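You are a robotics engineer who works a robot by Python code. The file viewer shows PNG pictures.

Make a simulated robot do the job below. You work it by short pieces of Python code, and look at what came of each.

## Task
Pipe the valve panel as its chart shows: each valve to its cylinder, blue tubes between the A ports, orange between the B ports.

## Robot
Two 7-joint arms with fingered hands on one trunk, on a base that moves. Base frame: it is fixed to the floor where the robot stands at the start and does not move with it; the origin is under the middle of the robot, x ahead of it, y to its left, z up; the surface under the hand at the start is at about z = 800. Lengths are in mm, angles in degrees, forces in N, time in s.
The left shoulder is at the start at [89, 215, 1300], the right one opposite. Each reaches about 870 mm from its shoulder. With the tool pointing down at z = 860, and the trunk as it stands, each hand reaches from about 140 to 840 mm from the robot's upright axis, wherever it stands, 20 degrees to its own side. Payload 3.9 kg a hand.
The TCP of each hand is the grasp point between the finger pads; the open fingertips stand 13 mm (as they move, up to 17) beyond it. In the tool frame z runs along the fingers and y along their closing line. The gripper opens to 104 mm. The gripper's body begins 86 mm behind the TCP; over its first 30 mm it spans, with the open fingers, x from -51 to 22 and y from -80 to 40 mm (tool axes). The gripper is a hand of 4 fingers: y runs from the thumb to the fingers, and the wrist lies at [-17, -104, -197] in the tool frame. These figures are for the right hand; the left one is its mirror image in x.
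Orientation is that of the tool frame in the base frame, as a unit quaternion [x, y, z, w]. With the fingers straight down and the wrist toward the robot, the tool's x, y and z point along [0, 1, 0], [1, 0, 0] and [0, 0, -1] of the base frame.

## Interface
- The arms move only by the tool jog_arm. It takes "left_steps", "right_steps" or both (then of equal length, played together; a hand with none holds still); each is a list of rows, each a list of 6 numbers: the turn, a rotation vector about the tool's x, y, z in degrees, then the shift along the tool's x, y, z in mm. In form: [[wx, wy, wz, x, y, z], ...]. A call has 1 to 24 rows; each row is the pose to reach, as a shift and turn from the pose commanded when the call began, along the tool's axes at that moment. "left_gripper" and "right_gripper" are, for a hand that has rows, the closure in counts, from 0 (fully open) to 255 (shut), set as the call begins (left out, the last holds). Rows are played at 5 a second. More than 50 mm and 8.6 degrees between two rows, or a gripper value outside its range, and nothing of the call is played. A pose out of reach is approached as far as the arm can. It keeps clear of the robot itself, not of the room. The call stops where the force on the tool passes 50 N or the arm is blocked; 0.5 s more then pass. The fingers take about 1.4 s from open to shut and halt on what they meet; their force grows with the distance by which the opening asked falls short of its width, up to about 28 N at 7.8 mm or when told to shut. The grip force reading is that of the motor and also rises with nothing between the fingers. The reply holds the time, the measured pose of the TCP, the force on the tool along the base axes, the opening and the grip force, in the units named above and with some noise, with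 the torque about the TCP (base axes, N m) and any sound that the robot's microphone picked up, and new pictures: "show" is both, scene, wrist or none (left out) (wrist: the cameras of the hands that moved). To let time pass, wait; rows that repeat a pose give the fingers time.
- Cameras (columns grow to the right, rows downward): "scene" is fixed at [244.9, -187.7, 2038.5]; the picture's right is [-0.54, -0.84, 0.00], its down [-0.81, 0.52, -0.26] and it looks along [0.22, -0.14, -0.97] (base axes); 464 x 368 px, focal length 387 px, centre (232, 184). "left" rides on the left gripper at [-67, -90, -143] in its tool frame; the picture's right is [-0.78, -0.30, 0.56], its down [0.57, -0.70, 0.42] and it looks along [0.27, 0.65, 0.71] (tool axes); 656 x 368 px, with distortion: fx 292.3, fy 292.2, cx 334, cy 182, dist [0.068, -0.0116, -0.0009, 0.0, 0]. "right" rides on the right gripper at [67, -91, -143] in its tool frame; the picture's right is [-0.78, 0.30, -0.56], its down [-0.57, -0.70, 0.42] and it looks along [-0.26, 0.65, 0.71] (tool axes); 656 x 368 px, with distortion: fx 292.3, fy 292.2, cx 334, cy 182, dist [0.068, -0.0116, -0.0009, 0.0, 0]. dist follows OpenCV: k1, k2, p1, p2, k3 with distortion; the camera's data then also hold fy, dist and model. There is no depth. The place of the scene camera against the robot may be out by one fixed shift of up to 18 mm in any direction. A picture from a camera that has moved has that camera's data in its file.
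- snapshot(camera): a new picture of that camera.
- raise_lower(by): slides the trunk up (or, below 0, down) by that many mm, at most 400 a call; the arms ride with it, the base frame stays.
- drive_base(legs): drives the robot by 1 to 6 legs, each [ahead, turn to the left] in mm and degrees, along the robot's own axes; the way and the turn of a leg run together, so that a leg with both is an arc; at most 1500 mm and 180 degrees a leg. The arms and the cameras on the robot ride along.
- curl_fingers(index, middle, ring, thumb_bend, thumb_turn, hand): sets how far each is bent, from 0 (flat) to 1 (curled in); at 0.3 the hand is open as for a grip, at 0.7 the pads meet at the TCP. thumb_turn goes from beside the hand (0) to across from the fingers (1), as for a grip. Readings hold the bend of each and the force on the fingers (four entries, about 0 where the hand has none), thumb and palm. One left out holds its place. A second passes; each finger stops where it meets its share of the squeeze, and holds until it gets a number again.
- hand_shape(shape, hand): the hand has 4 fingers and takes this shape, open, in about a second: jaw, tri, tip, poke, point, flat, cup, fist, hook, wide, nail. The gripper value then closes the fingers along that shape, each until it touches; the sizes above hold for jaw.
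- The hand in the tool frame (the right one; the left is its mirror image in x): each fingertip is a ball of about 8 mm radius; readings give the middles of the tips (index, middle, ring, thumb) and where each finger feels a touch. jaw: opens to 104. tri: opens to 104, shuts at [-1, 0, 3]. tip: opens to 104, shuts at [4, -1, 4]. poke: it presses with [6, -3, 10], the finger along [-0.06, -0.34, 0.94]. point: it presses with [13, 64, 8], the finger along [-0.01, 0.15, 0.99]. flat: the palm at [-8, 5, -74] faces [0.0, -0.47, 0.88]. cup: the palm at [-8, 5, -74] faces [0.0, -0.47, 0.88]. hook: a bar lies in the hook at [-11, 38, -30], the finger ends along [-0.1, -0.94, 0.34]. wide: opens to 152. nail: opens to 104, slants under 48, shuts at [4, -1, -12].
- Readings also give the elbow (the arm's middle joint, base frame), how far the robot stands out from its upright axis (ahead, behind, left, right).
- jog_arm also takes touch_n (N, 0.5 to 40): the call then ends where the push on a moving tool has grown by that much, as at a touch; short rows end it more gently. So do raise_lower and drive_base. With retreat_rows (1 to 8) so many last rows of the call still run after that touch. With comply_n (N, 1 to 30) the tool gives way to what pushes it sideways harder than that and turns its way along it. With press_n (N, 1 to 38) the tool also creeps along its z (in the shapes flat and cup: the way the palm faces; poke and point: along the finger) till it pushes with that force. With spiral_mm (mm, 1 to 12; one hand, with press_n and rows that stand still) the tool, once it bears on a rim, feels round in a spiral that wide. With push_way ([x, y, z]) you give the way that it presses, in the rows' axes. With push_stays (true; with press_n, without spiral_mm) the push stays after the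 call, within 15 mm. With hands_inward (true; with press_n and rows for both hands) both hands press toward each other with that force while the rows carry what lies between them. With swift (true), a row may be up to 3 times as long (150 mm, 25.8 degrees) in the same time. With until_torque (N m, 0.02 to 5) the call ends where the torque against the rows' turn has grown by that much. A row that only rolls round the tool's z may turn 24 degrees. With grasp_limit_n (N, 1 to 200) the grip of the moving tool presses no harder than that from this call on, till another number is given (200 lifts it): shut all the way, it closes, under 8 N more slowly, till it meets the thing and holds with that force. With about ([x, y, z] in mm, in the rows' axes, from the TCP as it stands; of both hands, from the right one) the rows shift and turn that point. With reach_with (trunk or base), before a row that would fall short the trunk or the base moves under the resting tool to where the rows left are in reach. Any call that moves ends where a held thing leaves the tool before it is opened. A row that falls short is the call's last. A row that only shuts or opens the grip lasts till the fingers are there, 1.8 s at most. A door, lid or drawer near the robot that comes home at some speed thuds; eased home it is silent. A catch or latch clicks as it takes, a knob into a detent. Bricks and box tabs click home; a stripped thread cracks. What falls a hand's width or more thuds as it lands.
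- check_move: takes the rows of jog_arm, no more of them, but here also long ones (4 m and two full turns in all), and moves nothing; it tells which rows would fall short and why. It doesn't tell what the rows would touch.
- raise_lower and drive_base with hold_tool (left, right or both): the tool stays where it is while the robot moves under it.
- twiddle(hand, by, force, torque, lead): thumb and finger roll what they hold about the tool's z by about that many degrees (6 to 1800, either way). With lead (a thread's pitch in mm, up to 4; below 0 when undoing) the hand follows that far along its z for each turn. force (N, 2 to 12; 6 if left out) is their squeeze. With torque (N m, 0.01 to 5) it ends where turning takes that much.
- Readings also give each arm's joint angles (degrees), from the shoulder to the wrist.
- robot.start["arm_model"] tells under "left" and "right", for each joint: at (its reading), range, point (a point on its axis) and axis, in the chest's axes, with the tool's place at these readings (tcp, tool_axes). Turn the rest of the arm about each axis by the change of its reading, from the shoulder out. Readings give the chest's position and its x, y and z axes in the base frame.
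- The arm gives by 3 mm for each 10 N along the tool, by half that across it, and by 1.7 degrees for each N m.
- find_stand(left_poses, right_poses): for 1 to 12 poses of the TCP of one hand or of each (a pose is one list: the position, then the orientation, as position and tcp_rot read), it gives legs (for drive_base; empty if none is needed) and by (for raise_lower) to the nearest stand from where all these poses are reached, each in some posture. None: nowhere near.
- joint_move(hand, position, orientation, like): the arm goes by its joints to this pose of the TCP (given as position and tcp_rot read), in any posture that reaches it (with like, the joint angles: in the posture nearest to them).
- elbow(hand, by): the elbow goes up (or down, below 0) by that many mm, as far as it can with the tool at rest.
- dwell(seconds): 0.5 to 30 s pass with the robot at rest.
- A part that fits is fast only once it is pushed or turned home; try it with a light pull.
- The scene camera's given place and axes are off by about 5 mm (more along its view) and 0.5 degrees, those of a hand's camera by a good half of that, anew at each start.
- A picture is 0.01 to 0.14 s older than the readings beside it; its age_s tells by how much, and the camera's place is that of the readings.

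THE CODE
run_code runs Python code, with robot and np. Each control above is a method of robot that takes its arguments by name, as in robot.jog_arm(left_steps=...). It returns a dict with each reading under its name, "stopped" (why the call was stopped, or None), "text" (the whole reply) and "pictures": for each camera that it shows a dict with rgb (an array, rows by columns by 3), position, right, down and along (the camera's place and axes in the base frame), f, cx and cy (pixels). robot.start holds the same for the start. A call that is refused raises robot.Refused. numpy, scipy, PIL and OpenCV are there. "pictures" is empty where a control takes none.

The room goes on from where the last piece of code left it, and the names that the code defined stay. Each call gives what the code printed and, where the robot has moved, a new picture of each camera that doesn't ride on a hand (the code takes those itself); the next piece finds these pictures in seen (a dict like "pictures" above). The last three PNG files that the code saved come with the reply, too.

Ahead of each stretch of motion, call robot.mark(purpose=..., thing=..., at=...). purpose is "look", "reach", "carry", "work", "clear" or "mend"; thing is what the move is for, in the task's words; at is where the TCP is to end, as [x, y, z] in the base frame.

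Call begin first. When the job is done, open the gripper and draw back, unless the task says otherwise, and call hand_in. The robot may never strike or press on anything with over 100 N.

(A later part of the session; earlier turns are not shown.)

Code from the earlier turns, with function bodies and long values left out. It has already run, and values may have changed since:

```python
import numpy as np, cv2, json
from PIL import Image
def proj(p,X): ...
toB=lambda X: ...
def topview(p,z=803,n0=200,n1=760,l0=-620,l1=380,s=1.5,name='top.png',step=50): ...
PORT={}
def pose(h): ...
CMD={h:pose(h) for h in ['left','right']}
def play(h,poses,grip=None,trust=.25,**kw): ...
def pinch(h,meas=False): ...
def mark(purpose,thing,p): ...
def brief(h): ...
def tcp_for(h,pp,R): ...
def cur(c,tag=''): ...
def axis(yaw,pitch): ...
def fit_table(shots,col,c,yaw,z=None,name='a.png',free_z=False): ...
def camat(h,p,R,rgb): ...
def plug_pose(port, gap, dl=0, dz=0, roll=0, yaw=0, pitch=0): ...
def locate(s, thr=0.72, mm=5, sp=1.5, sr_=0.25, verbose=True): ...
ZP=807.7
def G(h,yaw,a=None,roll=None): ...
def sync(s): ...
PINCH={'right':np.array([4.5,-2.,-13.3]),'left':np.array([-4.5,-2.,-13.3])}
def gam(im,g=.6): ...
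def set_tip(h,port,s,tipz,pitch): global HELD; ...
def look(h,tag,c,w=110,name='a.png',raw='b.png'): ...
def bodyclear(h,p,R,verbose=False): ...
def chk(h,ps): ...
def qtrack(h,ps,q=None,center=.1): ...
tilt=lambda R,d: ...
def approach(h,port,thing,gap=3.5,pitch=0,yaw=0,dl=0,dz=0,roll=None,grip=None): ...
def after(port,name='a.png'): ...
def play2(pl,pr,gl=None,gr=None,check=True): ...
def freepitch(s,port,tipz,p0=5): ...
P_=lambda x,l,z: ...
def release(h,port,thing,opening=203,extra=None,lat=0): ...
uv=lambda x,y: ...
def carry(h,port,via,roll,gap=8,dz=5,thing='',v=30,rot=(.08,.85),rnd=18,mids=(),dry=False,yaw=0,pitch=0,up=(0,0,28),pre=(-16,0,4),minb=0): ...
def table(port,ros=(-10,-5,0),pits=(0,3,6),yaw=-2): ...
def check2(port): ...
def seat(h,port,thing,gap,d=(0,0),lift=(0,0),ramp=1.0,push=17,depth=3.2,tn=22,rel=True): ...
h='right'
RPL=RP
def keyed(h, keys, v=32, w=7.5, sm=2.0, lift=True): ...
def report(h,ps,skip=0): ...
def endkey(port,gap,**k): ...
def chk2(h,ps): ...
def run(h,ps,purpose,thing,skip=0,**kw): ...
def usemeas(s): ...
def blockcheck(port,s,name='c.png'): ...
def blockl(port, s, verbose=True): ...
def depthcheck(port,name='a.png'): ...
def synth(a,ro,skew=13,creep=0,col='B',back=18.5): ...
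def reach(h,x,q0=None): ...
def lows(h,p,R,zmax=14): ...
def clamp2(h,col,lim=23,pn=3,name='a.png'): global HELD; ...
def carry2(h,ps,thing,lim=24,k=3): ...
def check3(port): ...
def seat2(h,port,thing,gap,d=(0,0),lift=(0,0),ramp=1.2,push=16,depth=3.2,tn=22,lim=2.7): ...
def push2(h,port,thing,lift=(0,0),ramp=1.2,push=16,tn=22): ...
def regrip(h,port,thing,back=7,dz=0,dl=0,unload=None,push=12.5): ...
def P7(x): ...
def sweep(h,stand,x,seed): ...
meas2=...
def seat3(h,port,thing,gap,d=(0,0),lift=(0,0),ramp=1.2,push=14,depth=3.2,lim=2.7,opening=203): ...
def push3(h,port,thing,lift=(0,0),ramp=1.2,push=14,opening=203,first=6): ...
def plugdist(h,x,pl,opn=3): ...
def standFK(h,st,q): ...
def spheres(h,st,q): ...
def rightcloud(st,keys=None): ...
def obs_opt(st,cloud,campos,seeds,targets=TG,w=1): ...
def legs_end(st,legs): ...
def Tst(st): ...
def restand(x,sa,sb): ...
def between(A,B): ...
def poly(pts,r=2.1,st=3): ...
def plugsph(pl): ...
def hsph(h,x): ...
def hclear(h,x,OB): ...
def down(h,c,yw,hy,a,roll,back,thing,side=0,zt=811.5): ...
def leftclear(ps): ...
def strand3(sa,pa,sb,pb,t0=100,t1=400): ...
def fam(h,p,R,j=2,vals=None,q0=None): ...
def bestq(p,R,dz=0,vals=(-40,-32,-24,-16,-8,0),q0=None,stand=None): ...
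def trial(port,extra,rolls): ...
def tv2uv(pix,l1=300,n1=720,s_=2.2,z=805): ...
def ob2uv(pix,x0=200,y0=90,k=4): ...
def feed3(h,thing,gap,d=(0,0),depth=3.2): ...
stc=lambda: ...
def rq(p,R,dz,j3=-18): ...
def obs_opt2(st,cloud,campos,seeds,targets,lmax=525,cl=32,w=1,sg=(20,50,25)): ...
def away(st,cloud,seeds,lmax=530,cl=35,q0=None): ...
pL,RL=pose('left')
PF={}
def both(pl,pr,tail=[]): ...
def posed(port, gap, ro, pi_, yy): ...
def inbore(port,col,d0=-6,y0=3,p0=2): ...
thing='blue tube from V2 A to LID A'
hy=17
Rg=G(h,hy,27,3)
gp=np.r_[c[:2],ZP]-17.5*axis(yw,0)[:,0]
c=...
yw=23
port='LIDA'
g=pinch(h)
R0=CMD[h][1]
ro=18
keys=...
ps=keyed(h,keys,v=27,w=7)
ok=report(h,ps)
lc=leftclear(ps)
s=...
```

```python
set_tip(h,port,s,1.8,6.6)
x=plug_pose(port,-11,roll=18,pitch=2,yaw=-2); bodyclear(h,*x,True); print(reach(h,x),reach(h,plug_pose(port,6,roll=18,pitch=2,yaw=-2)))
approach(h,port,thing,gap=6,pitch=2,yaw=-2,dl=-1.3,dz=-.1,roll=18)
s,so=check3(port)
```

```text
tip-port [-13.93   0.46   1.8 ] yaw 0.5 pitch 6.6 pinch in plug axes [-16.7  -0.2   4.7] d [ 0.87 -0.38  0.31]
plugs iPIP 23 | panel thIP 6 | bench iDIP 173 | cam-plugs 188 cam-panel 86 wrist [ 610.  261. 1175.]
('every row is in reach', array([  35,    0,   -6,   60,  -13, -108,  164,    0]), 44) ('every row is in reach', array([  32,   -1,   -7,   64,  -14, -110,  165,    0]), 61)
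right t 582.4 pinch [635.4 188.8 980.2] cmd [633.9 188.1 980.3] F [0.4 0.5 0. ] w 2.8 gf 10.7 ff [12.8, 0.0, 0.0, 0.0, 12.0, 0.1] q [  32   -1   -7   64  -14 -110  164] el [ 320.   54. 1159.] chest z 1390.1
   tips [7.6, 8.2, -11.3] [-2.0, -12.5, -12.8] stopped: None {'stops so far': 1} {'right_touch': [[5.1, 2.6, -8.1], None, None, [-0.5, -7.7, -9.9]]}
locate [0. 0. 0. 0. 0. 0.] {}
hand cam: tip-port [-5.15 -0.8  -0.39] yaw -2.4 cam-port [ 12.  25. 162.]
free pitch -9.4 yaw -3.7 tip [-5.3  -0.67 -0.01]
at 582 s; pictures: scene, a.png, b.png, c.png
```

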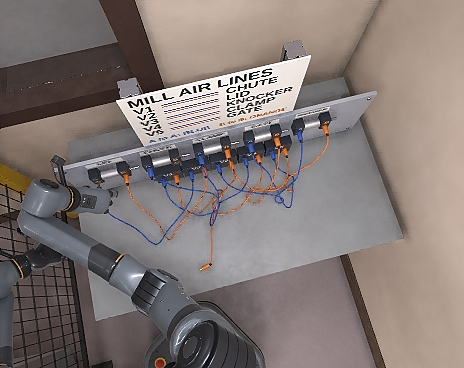

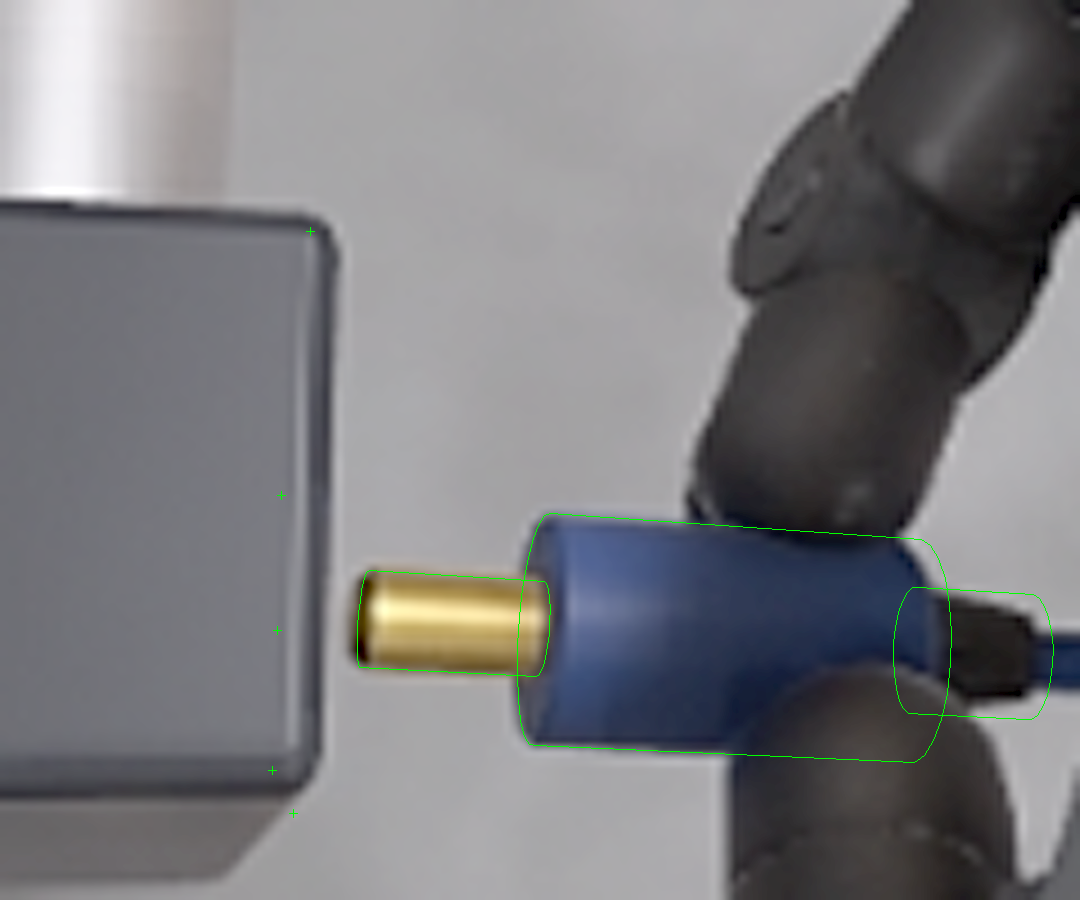

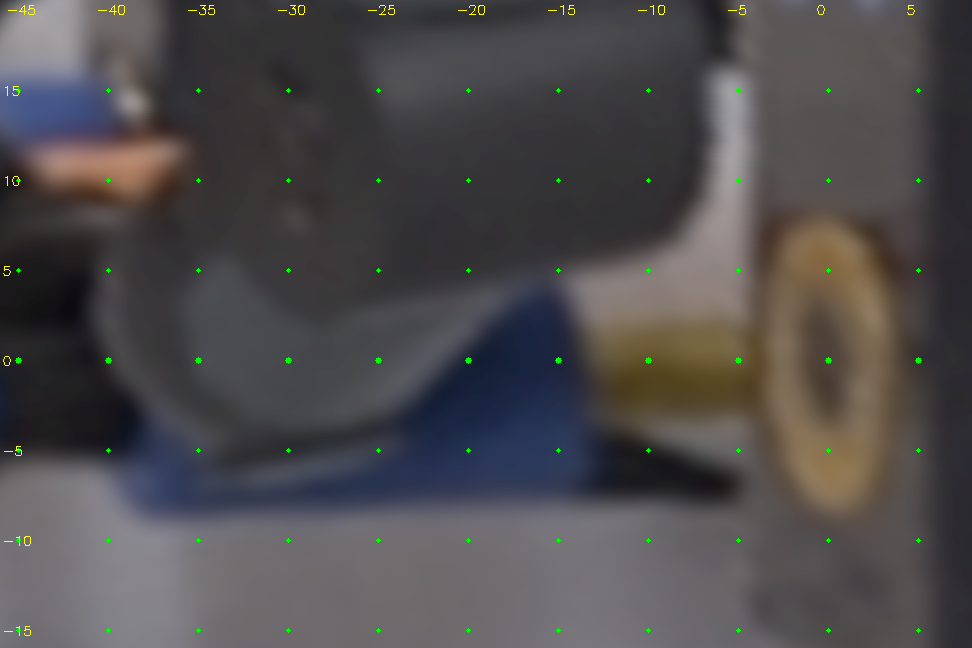

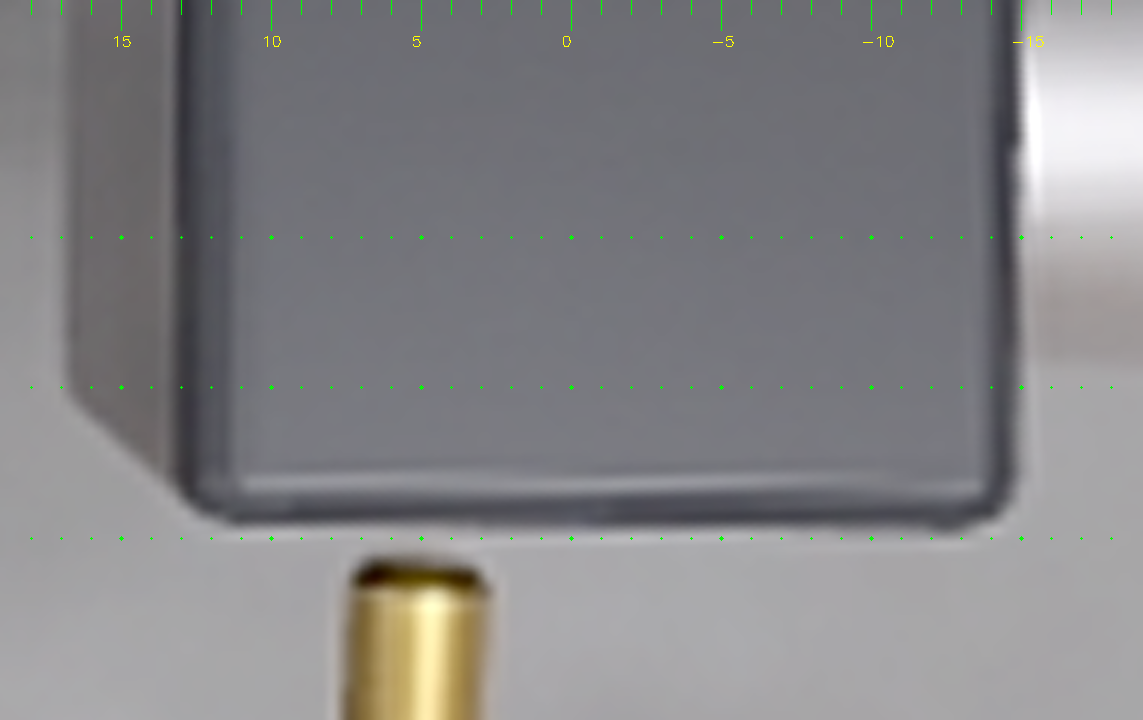

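```python
ok=seat3(h,port,thing,3.6,d=(-.1,.1),lift=(0,.9),push=12,depth=3.5); print(ok)
s,so=after(port)
sc=cur('scene','survey'); Image.fromarray(gam(topview(sc['p'],z=805,l0=-300,l1=300,n0=280,n1=720,s=2.2,name=None,step=50),.8)).save('c.png')
```

```text
fed F [-1.3  0.7 -1. ] None thumb [-2.0, -12.5, -12.8]
at seal F [-3.1 -0.9 -0.5] ff [24.9, 0.0, 0.1, 0.0, 23.5, 0.0] None
right t 586.0 pinch [653.6 186.4 980.6] cmd [659.  189.2 981.3] F [-11.8  -2.3  -2. ] w 1.5 gf 27.8 ff [27.9, 0.0, 0.0, 0.2, 25.0, 0.1] q [  36    0   -5   58  -12 -108  164] el [ 338.   62. 1173.] chest z 1391.2
   tips [8.6, 7.0, -11.2] [-4.1, -11.4, -13.9] stopped: None {'heard': 'snap', 'stops so far': 1} {'right_touch': [[2.9, 3.8, -8.5], None, None, [-2.0, -6.0, -7.2]]}
HEARD snap moved [ 6.5 -2.2 -0.7]
PULL [ 2.4 -0.8  0.9] pinch [651.8 186.9 980.1]
True
at 588 s; pictures: scene, a.png, c.png
```

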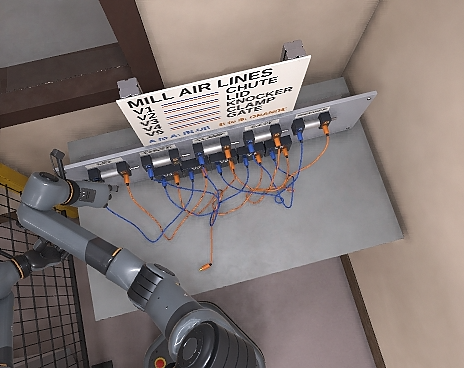

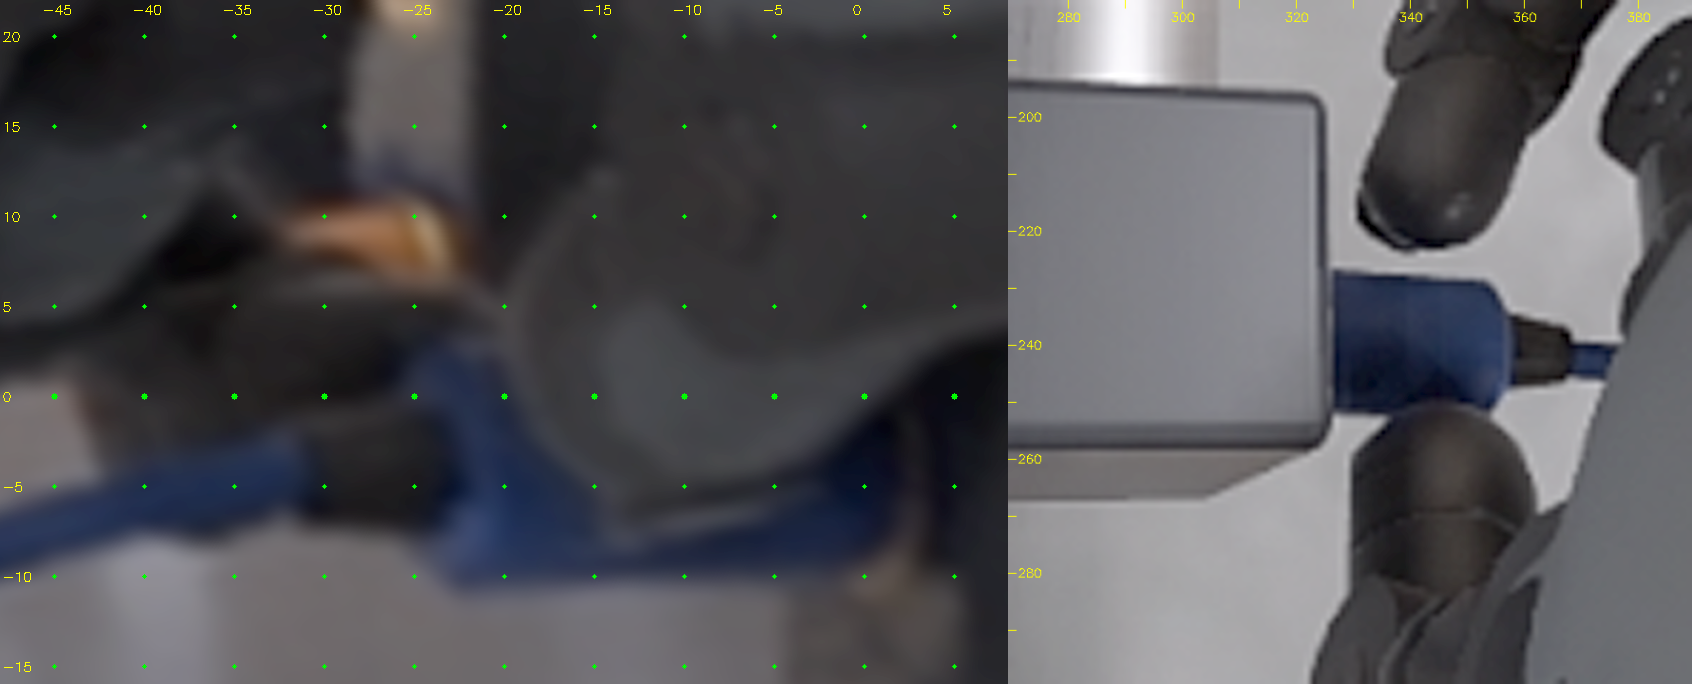

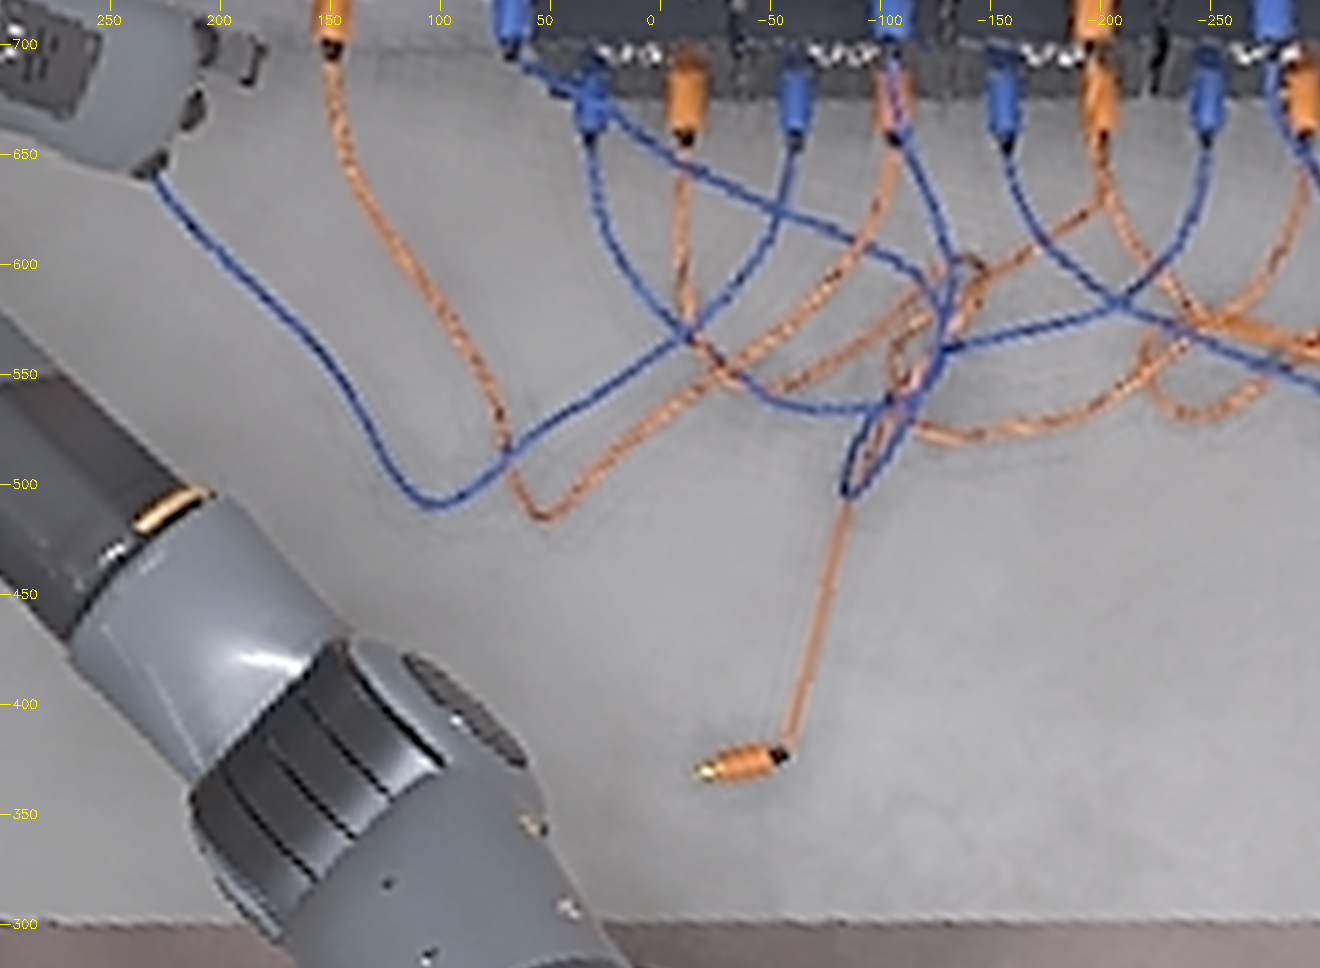

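```python
thing='orange tube from V1 B to CHUTE B'
c,yw=np.array([369,-32,ZP]),102.
g=pinch(h); R0=CMD[h][1]; hy=96; Rg=G(h,hy,27,2); gp=np.r_[c[:2],ZP]-18*axis(yw,0)[:,0]
keys=[(g+[-14,0,16],R0),((595,180,1005),G(h,-8,24,16)),((500,115,985),G(h,30,26,10)),((415,20,920),G(h,72,27,4)),((gp[0],gp[1],842),Rg)]
pr=keyed(h,keys,v=34,w=8)
CMD['left']=pose('left'); pl=keyed('left',[((562,225,1065),RL)],v=22)
pl_=[CMD['left']]*(len(pr)-len(pl))+pl; print(len(pr),len(pl))
both(pl_,pr,[(tcp_for(h,(gp[0],gp[1],z),Rg),Rg) for z in(825,808)])
st=stc(); SLn=spheres('left',st,qtrack('left',pl_,center=0)[-1][:7])[0]
for ro_ in(8,16):
  for gp_ in(60,13,-11):
    x=plug_pose('CHUTEB',gp_,roll=ro_,pitch=2,yaw=-2); print(ro_,gp_,[int(between(SLn,spheres('right',st,q)[0])) for q in rq(*x,0)],end=' '); bodyclear(h,*x,True)
print(proj(camat('left',*pl[-1],None),toB(PORT['CHUTEB'])))
```

```text
19 10
between [121, 122, 116, 115, 121, 132, 146, 159, 176, 189, 199, 209, 225, 238, 254, 271, 293, 309, 315, 323, 330] lmax 518 nmax 585
body [8, 16, 30, 45, 53, 53, 53, 53, 53, 53, 53, 53, 53, 53, 53, 53, 53, 53, 53, 53, 53] cam 91.0 q [-47.  21.  -5.  89. -71.  13. 123.   0.] [ 41.   3. -34.  42. -80.  73. -60.   0.]
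every row is in reach
left fingertips at the last pose, as now bent (base frame): [[599.0, 33.0, 1048.0], [583.0, 67.0, 1071.0], [567.0, 73.0, 1084.0], [610.0, 44.0, 1082.0]]
right fingertips at the last pose, as now bent (base frame): [[355.0, -164.0, 808.0], [333.0, -197.0, 840.0], [326.0, -216.0, 837.0], [321.0, -166.0, 806.0]]
8 60 [70, 76] plugs thIP 58 | panel wrist 53 | bench rPIP 174 | cam-plugs 143 cam-panel 61 wrist [ 540.   67. 1158.]
8 13 [82, 84, 88, 95] plugs iPIP 33 | panel thIP 26 | bench rPIP 175 | cam-plugs 145 cam-panel 14 wrist [ 587.   66. 1159.]
8 -11 [87, 91, 96, 100] plugs iPIP 21 | panel thIP 2 | bench rPIP 176 | cam-plugs 149 cam-panel -10 wrist [ 611.   65. 1160.]
16 60 [100, 109, 122] plugs thIP 61 | panel wrist 53 | bench iDIP 171 | cam-plugs 154 cam-panel 62 wrist [ 539.   41. 1170.]
16 13 [110, 113, 120] plugs iPIP 29 | panel thIP 26 | bench iDIP 173 | cam-plugs 156 cam-panel 15 wrist [ 586.   39. 1172.]
16 -11 [116, 121, 125, 131] plugs iPIP 16 | panel thIP 3 | bench iDIP 174 | cam-plugs 159 cam-panel -9 wrist [ 610.   38. 1173.]
[404.7 197.9]
at 588 s; pictures: scene
```

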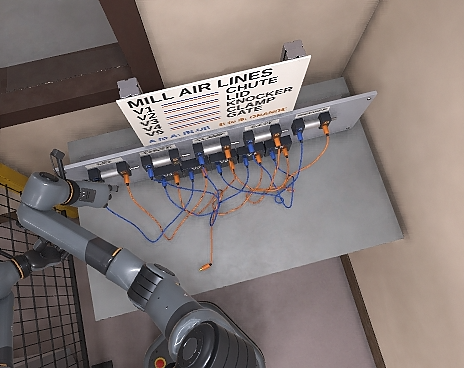

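```python
Rg=G(h,hy,30,0); keys[-1]=((gp[0],gp[1],842),Rg); pr=keyed(h,keys,v=34,w=8); pl_=[CMD['left']]*(len(pr)-len(pl))+pl
mark('reach',thing,pr[-1][0]); r=play2(pl_,pr,gr=197,check=True); brief(h); brief('left')
s=look(h,'hov',c,w=90,name='c.png'); sync(s); c,yw=fit_table([s],'O',c,yw); print(c,yw)
```

```text
every row is in reach
left off 2.5 right off 1.5 None
right t 592.9 pinch [373.4 -49.7 843.4] cmd [372.9 -49.6 842.3] F [0.9 0.4 0.8] w 23.7 gf 0.1 ff [0.0, 0.1, 0.0, 0.0, 0.0, 0.0] q [-51  20  -1  95 -72  17 125] el [  24. -238. 1206.] chest z 1390.5
   tips [8.8, 18.7, -12.7] [1.1, -21.3, -12.7] stopped: None {'stops so far': 1} {}
left t 592.9 pinch [ 563.7  223.6 1066.2] cmd [ 562.4  224.6 1065.3] F [-0.6  0.1 -0.4] w 19.4 gf 0.0 ff [0.1, 0.0, 0.0, 0.1, 0.0, 0.0] q [ 41   4 -35  43 -79  72 -60] el [ 138.  408. 1185.] chest z 1390.5
   tips [-10.0, 17.3, -12.4] [1.2, -19.2, -13.3] stopped: None {'stops so far': 1} {}
locate [0. 0. 0. 0. 0. 0.] {}
[367.   -31.63 807.7 ] 103.55388202770628
at 593 s; pictures: scene, b.png, c.png, a.png
```

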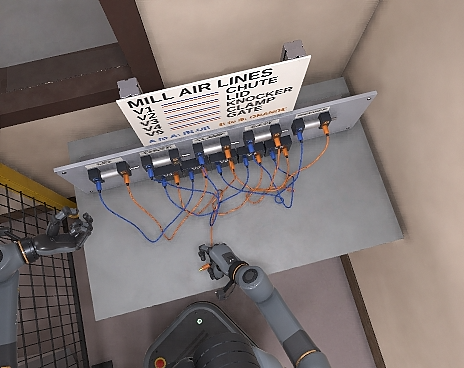

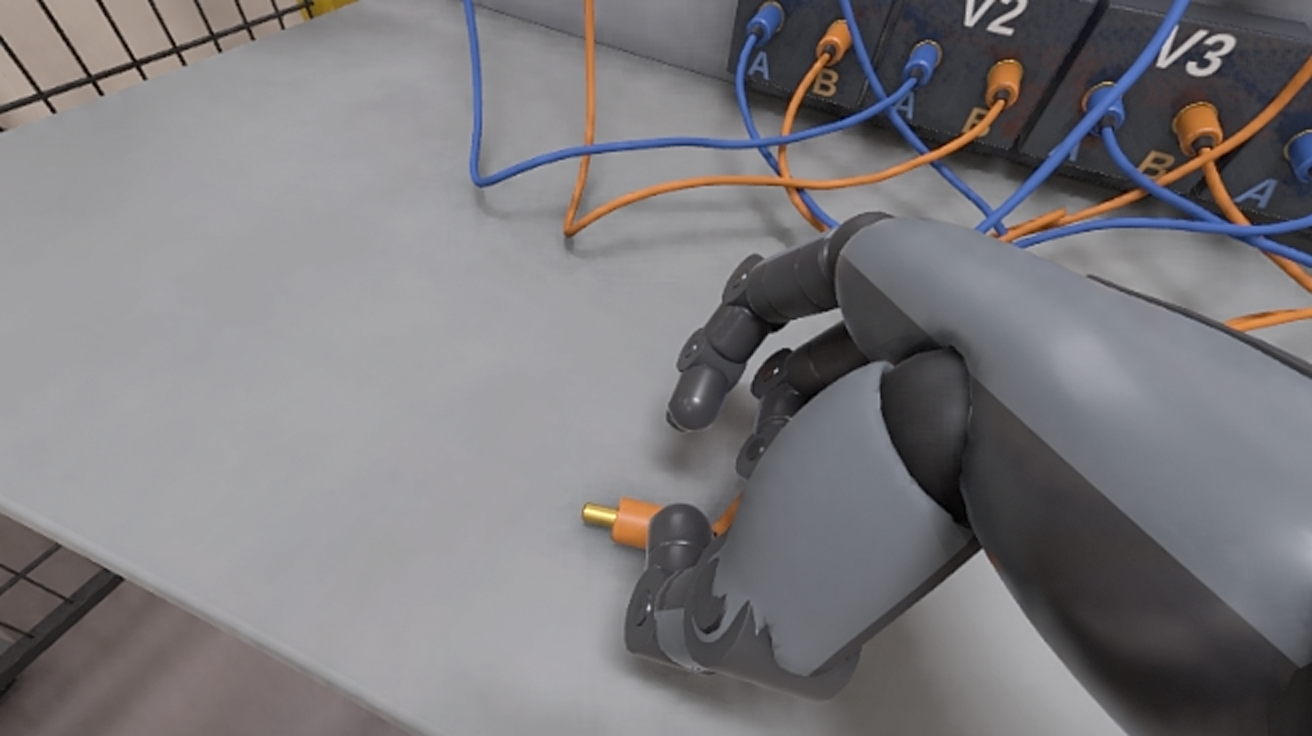

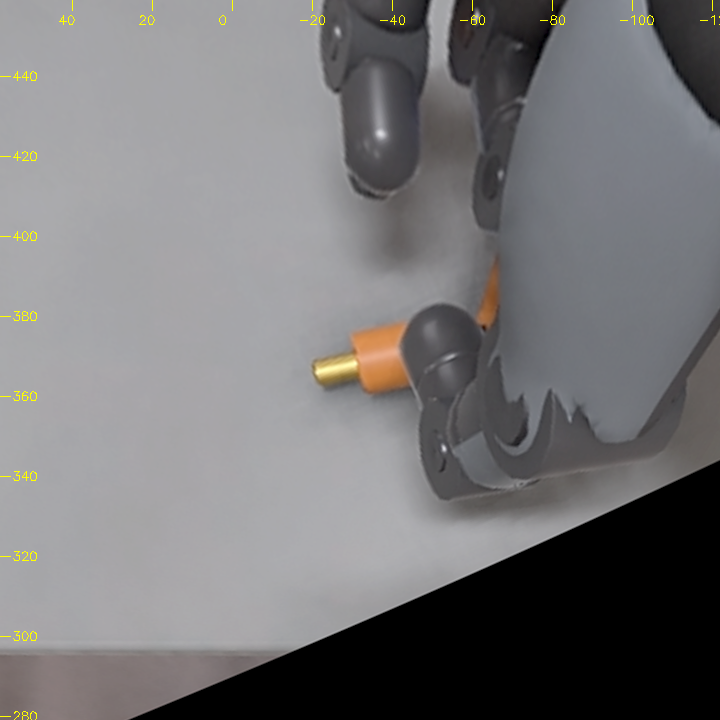

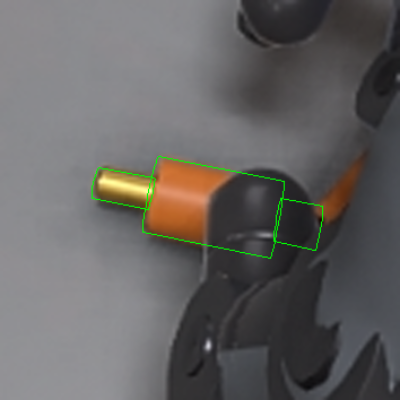

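```python
yw=102
if down(h,c,yw,96,30,0,18.6,thing):
    s=cur(h,'dn'); locate(s); s['pc']=s['pk']; c1,y1=fit_table([s],'O',c,yw,name='b.png'); pt,Rt=s['true']; e=axis(y1,0).T@(pt+Rt@PINCH[h]-c1); print(c1,y1,'pinch in plug axes',e)
    if -20<e[0]<-16.3 and abs(e[1])<3 and pinch(h,True)[2]<812.5:
        s=clamp2(h,'O',pn=3.5,lim=24)
    Image.fromarray(cv2.resize(gam(s['p']['rgb'][130:330,220:440],.6),None,fx=5,fy=5,interpolation=cv2.INTER_CUBIC)).save('c.png')
```

```text
STOP/short: stopped in row 4 (right hand): the force on the tool changed by as much as was asked; the commanded pose now lies on the row's line, as far along as the tool got [ 0.5 -3.1  2.5]
right t 595.5 pinch [371.4 -52.9 811.5] cmd [371.4 -52.9 811.5] F [0.4 0.1 0.1] w 23.7 gf 0.1 ff [0.1, 0.0, 0.0, 0.0, 0.5, 0.0] q [-48  15   1  88 -69  20 116] el [  27. -213. 1185.] chest z 1390.5
   tips [8.8, 18.7, -12.7] [1.2, -20.2, -12.2] stopped: stopped in row 4 (right hand): the force on the tool changed by as much as was asked; the commanded pose now lies on the row's line, as far along as the tool got {'stops so far': 1, 'stopped in row 4 (right hand)': "the force on the tool changed by as much as was asked; the commanded pose now lies on the row's line, as far along as the tool got"} {'right_touch': [None, None, None, [-6.4, -21.7, -6.3]]}
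locate [0. 0. 0. 0. 0. 0.] {}
[368.17 -34.22 807.7 ] 102.02866102432412 pinch in plug axes [-18.9    0.69   3.78]
right t 597.4 pinch [371.8 -52.6 811. ] cmd [371.8 -52.6 811. ] F [ 0.4 -0.4  3.6] w 7.1 gf 23.9 ff [18.0, 0.1, 0.0, 0.1, 18.7, 0.0] q [-48  14   1  88 -69  20 116] el [  26. -214. 1187.] chest z 1390.5
   tips [7.8, 9.3, -12.3] [1.1, -15.1, -14.1] stopped: None {'stops so far': 1} {'right_touch': [[4.5, 4.1, -6.7], None, None, [4.7, -9.8, -8.6]]}
locate [0. 0. 0. 0. 0. 0.] {}
held: pinch z 811.0 d [ 0.85 -0.18  0.49] pinch in plug axes [-18.49  -1.02   3.28] touch [[-16.4, -7.6, -2.5], [-14.6, 6.2, -0.7]]
at 597 s; pictures: scene, b.png, a.png, c.png
```

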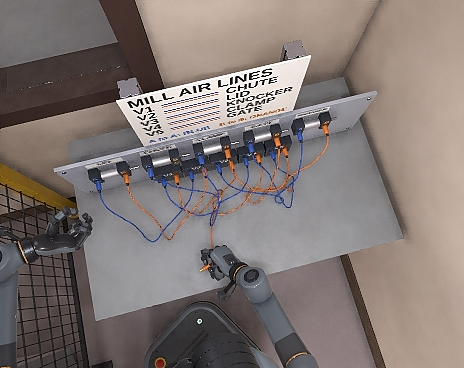

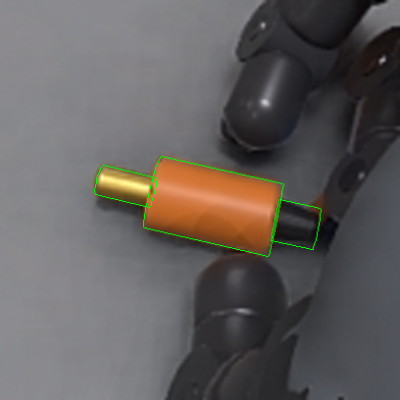

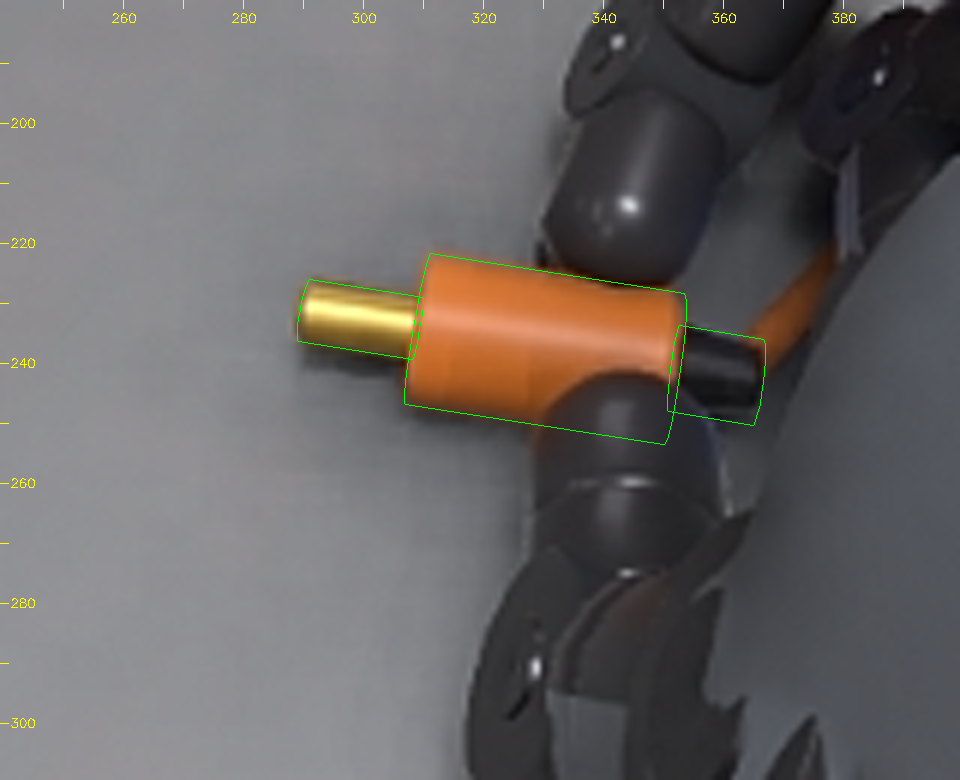

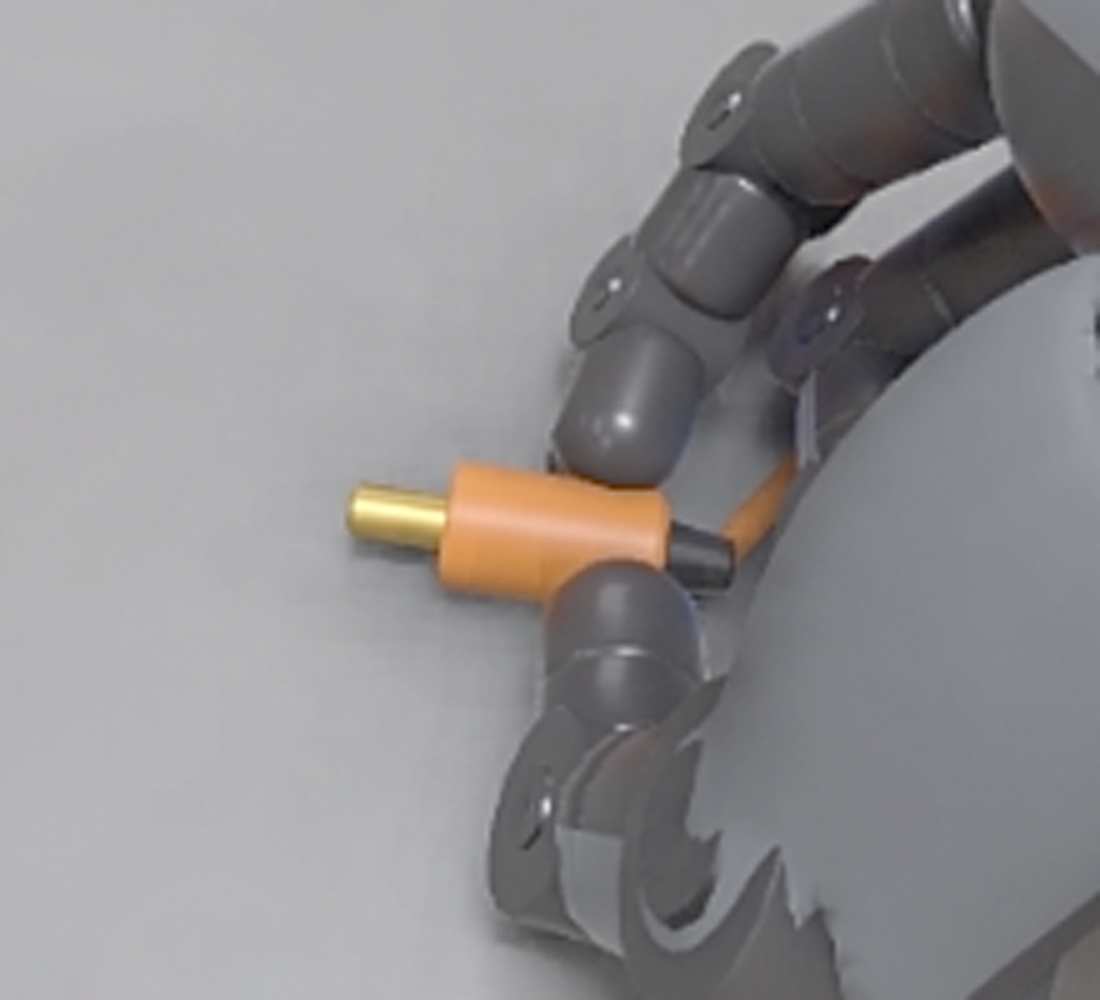

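```python
port='CHUTEB'; g=pinch(h); R0=CMD[h][1]; ro=10
keys=[(g+[1,0,20],R0),((392,-48,880),RPL(85,0,2)),((445,-42,942),RPL(45,0,6)),((520,-40,975),RPL(6,0,ro))]
ps=keyed(h,keys,v=28,w=8); ok=report(h,ps); lc=leftclear(ps); print('left',lc)
if ok and lc>15:
    r=carry2(h,ps,thing)
so=cur('left','o'); Image.fromarray(cv2.resize(gam(so['p']['rgb'])[::-1,::-1][100:320,190:420],None,fx=5,fy=5,interpolation=cv2.INTER_CUBIC)).save('b.png')
s=cur(h,'mid'); Image.fromarray(cv2.resize(gam(s['p']['rgb']),None,fx=2,fy=2,interpolation=cv2.INTER_CUBIC)).save('a.png')
sc=cur('scene','survey'); Image.fromarray(gam(topview(sc['p'],z=850,l0=-300,l1=200,n0=380,n1=720,s=2.6,name=None,step=50),.8)).save('c.png')
```

```text
16 rows every row is in reach | cam 99 arm 61 body 53 j6 -98 j2 13
left 142
right t 598.5 pinch [381.4 -50.8 851.5] cmd [381.3 -50.6 852.5] F [-0.8 -0.4 -0.2] w 6.3 gf 10.8 ff [13.6, 0.0, 0.1, 0.0, 13.8, 0.1] q [-53  23  -5  98 -72   5 134] el [  26. -249. 1216.] chest z 1390.5
   tips [8.2, 8.1, -12.1] [-0.5, -14.0, -13.0] stopped: None {'stops so far': 1} {'right_touch': [[4.3, 4.0, -7.7], None, None, [2.5, -8.7, -8.6]]}
right t 601.6 pinch [520.3 -39.4 971.9] cmd [520. -40. 975.] F [ 0.2  1.1 -0.1] w 6.2 gf 11.0 ff [8.7, 0.0, 0.0, 0.0, 8.3, 0.0] q [-20  11 -13 116 -29 -98 144] el [ 132. -149. 1114.] chest z 1388.9
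   tips [8.2, 8.1, -12.1] [-0.5, -14.0, -13.0] stopped: None {'stops so far': 1} {'right_touch': [[5.3, 3.8, -7.8], None, None, [3.0, -8.2, -7.1]]}
at 602 s; pictures: scene, b.png, a.png, c.png
```

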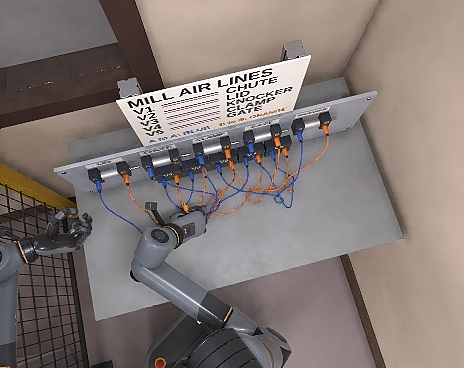

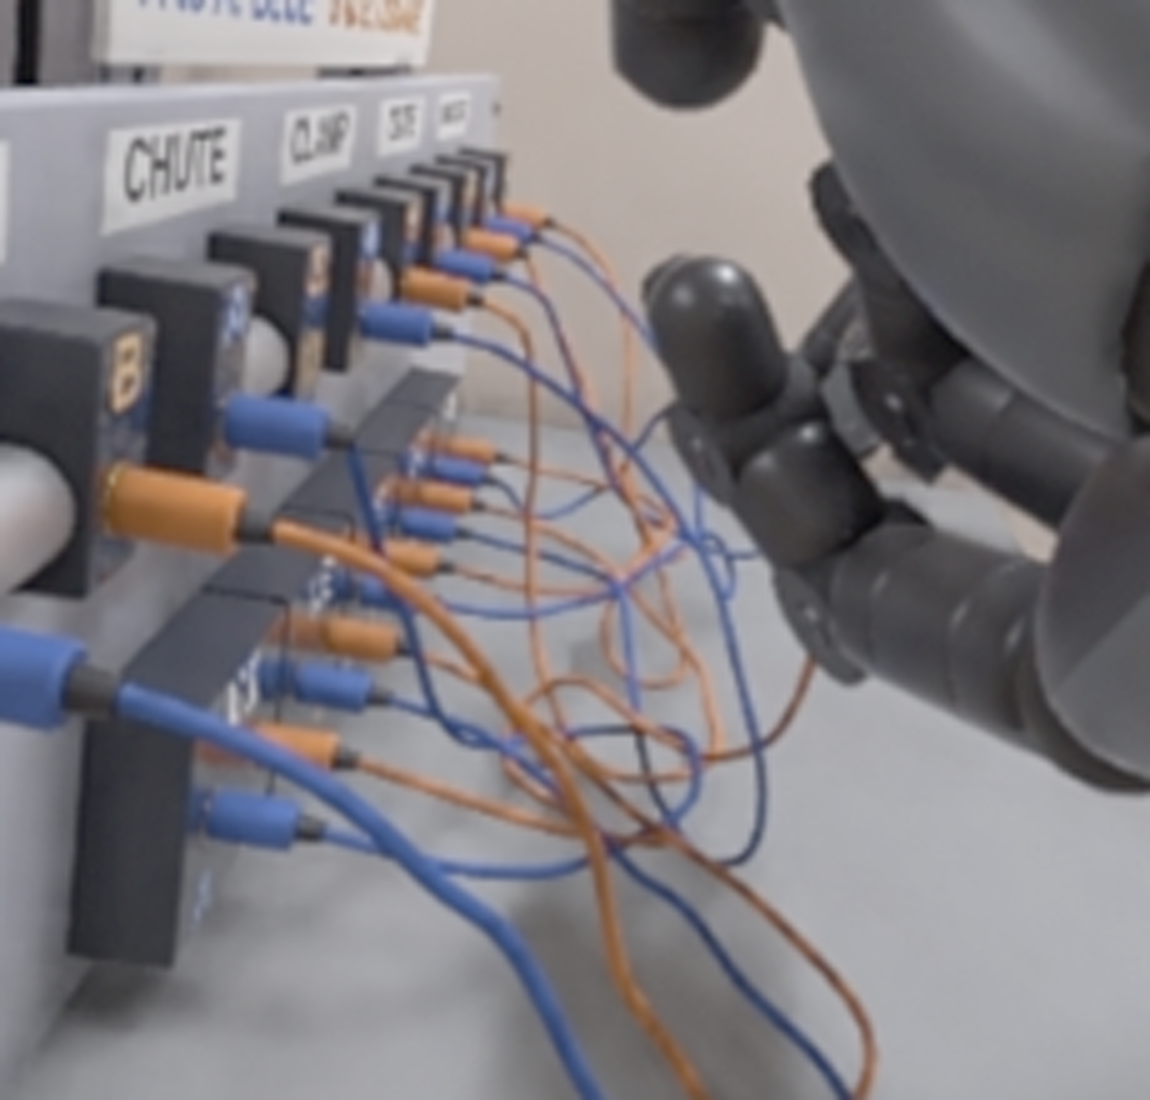

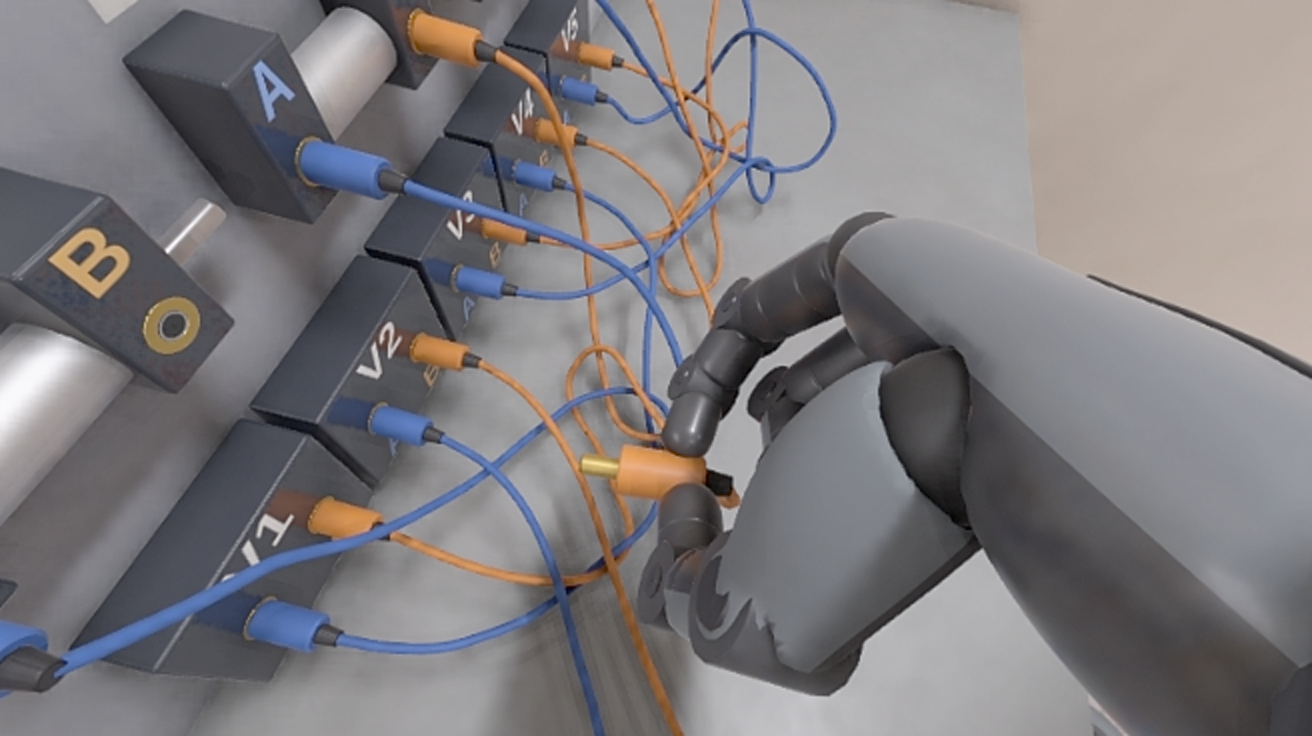

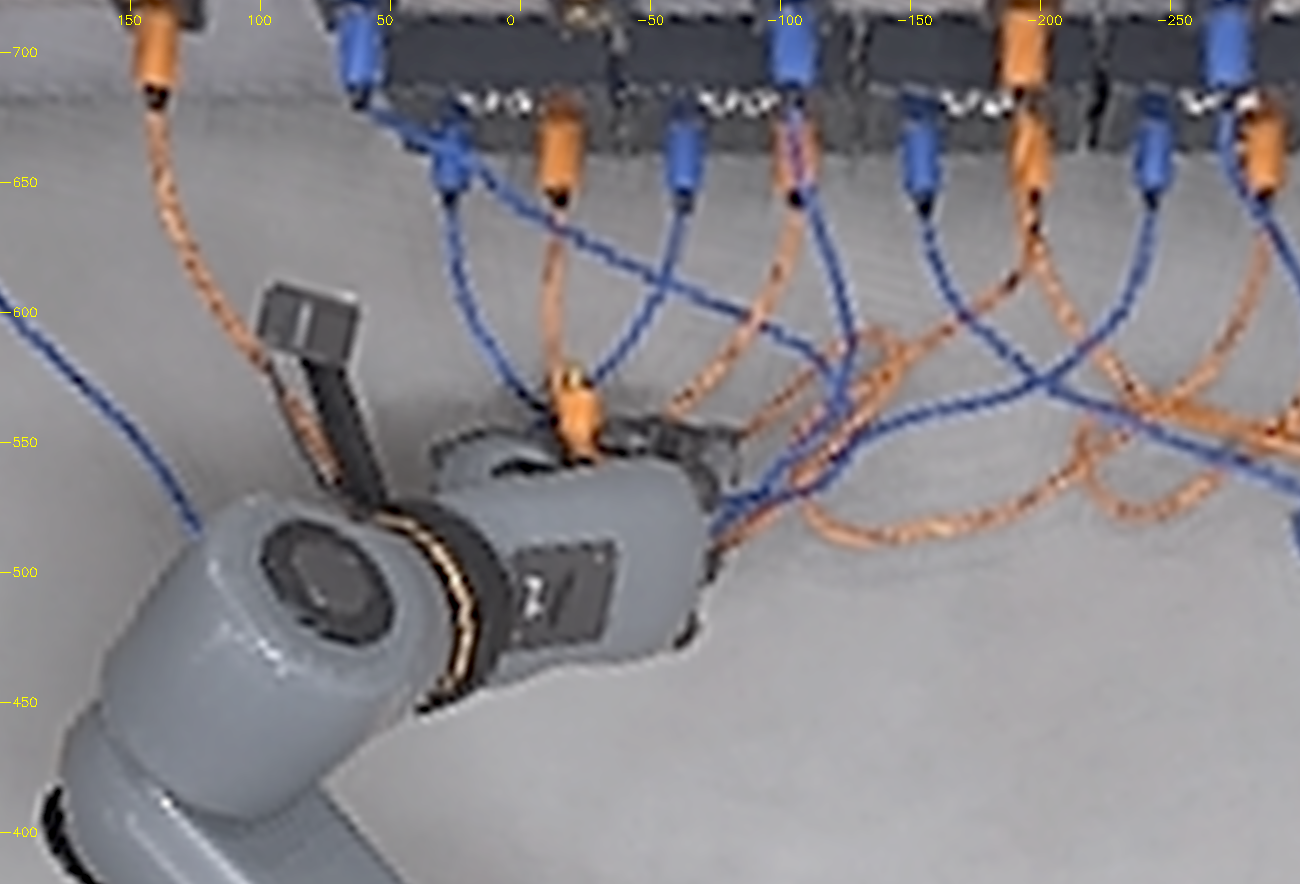

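```python
ps=keyed(h,[((590,-40,979),RPL(1,-1,ro)),endkey(port,14,dz=0,roll=ro,yaw=-1,pitch=-2)],v=14,w=4); ok=report(h,ps); print(leftclear(ps))
if ok:
    mark('carry',thing,ps[-1][0]); r=play(h,ps,touch_n=5,trust=0); brief(h)
    if not r['stopped']: s,so=meas2(port); Image.fromarray(blockl(port,s)).save('c.png')
```

```text
10 rows every row is in reach | cam 54 arm 61 body 27 j6 -102 j2 12
82
right t 606.5 pinch [624.3 -39.3 980.1] cmd [623.7 -41.  981.8] F [-1.1 -0.6 -0.6] w 6.3 gf 10.6 ff [8.4, 0.0, 0.0, 0.0, 8.1, 0.1] q [   0   13   -3   97  -23 -102  143] el [ 234. -101. 1110.] chest z 1389.7
   tips [8.2, 8.1, -12.1] [0.6, -13.4, -12.4] stopped: None {'stops so far': 1} {'right_touch': [[6.9, 4.2, -6.7], None, None, [2.8, -7.4, -9.2]]}
locate [0. 0. 0. 0. 0. 0.] {}
obs [0. 0. 0. 0. 0. 0.] 0
slip [-0.03 -1.58 -3.1 ] -0.4 -2.0 | yaw -1.4 pitch -4.0 tip-port [-13.72  -0.36  -4.01]
at 607 s; pictures: scene, a.png, b.png, c.png
```

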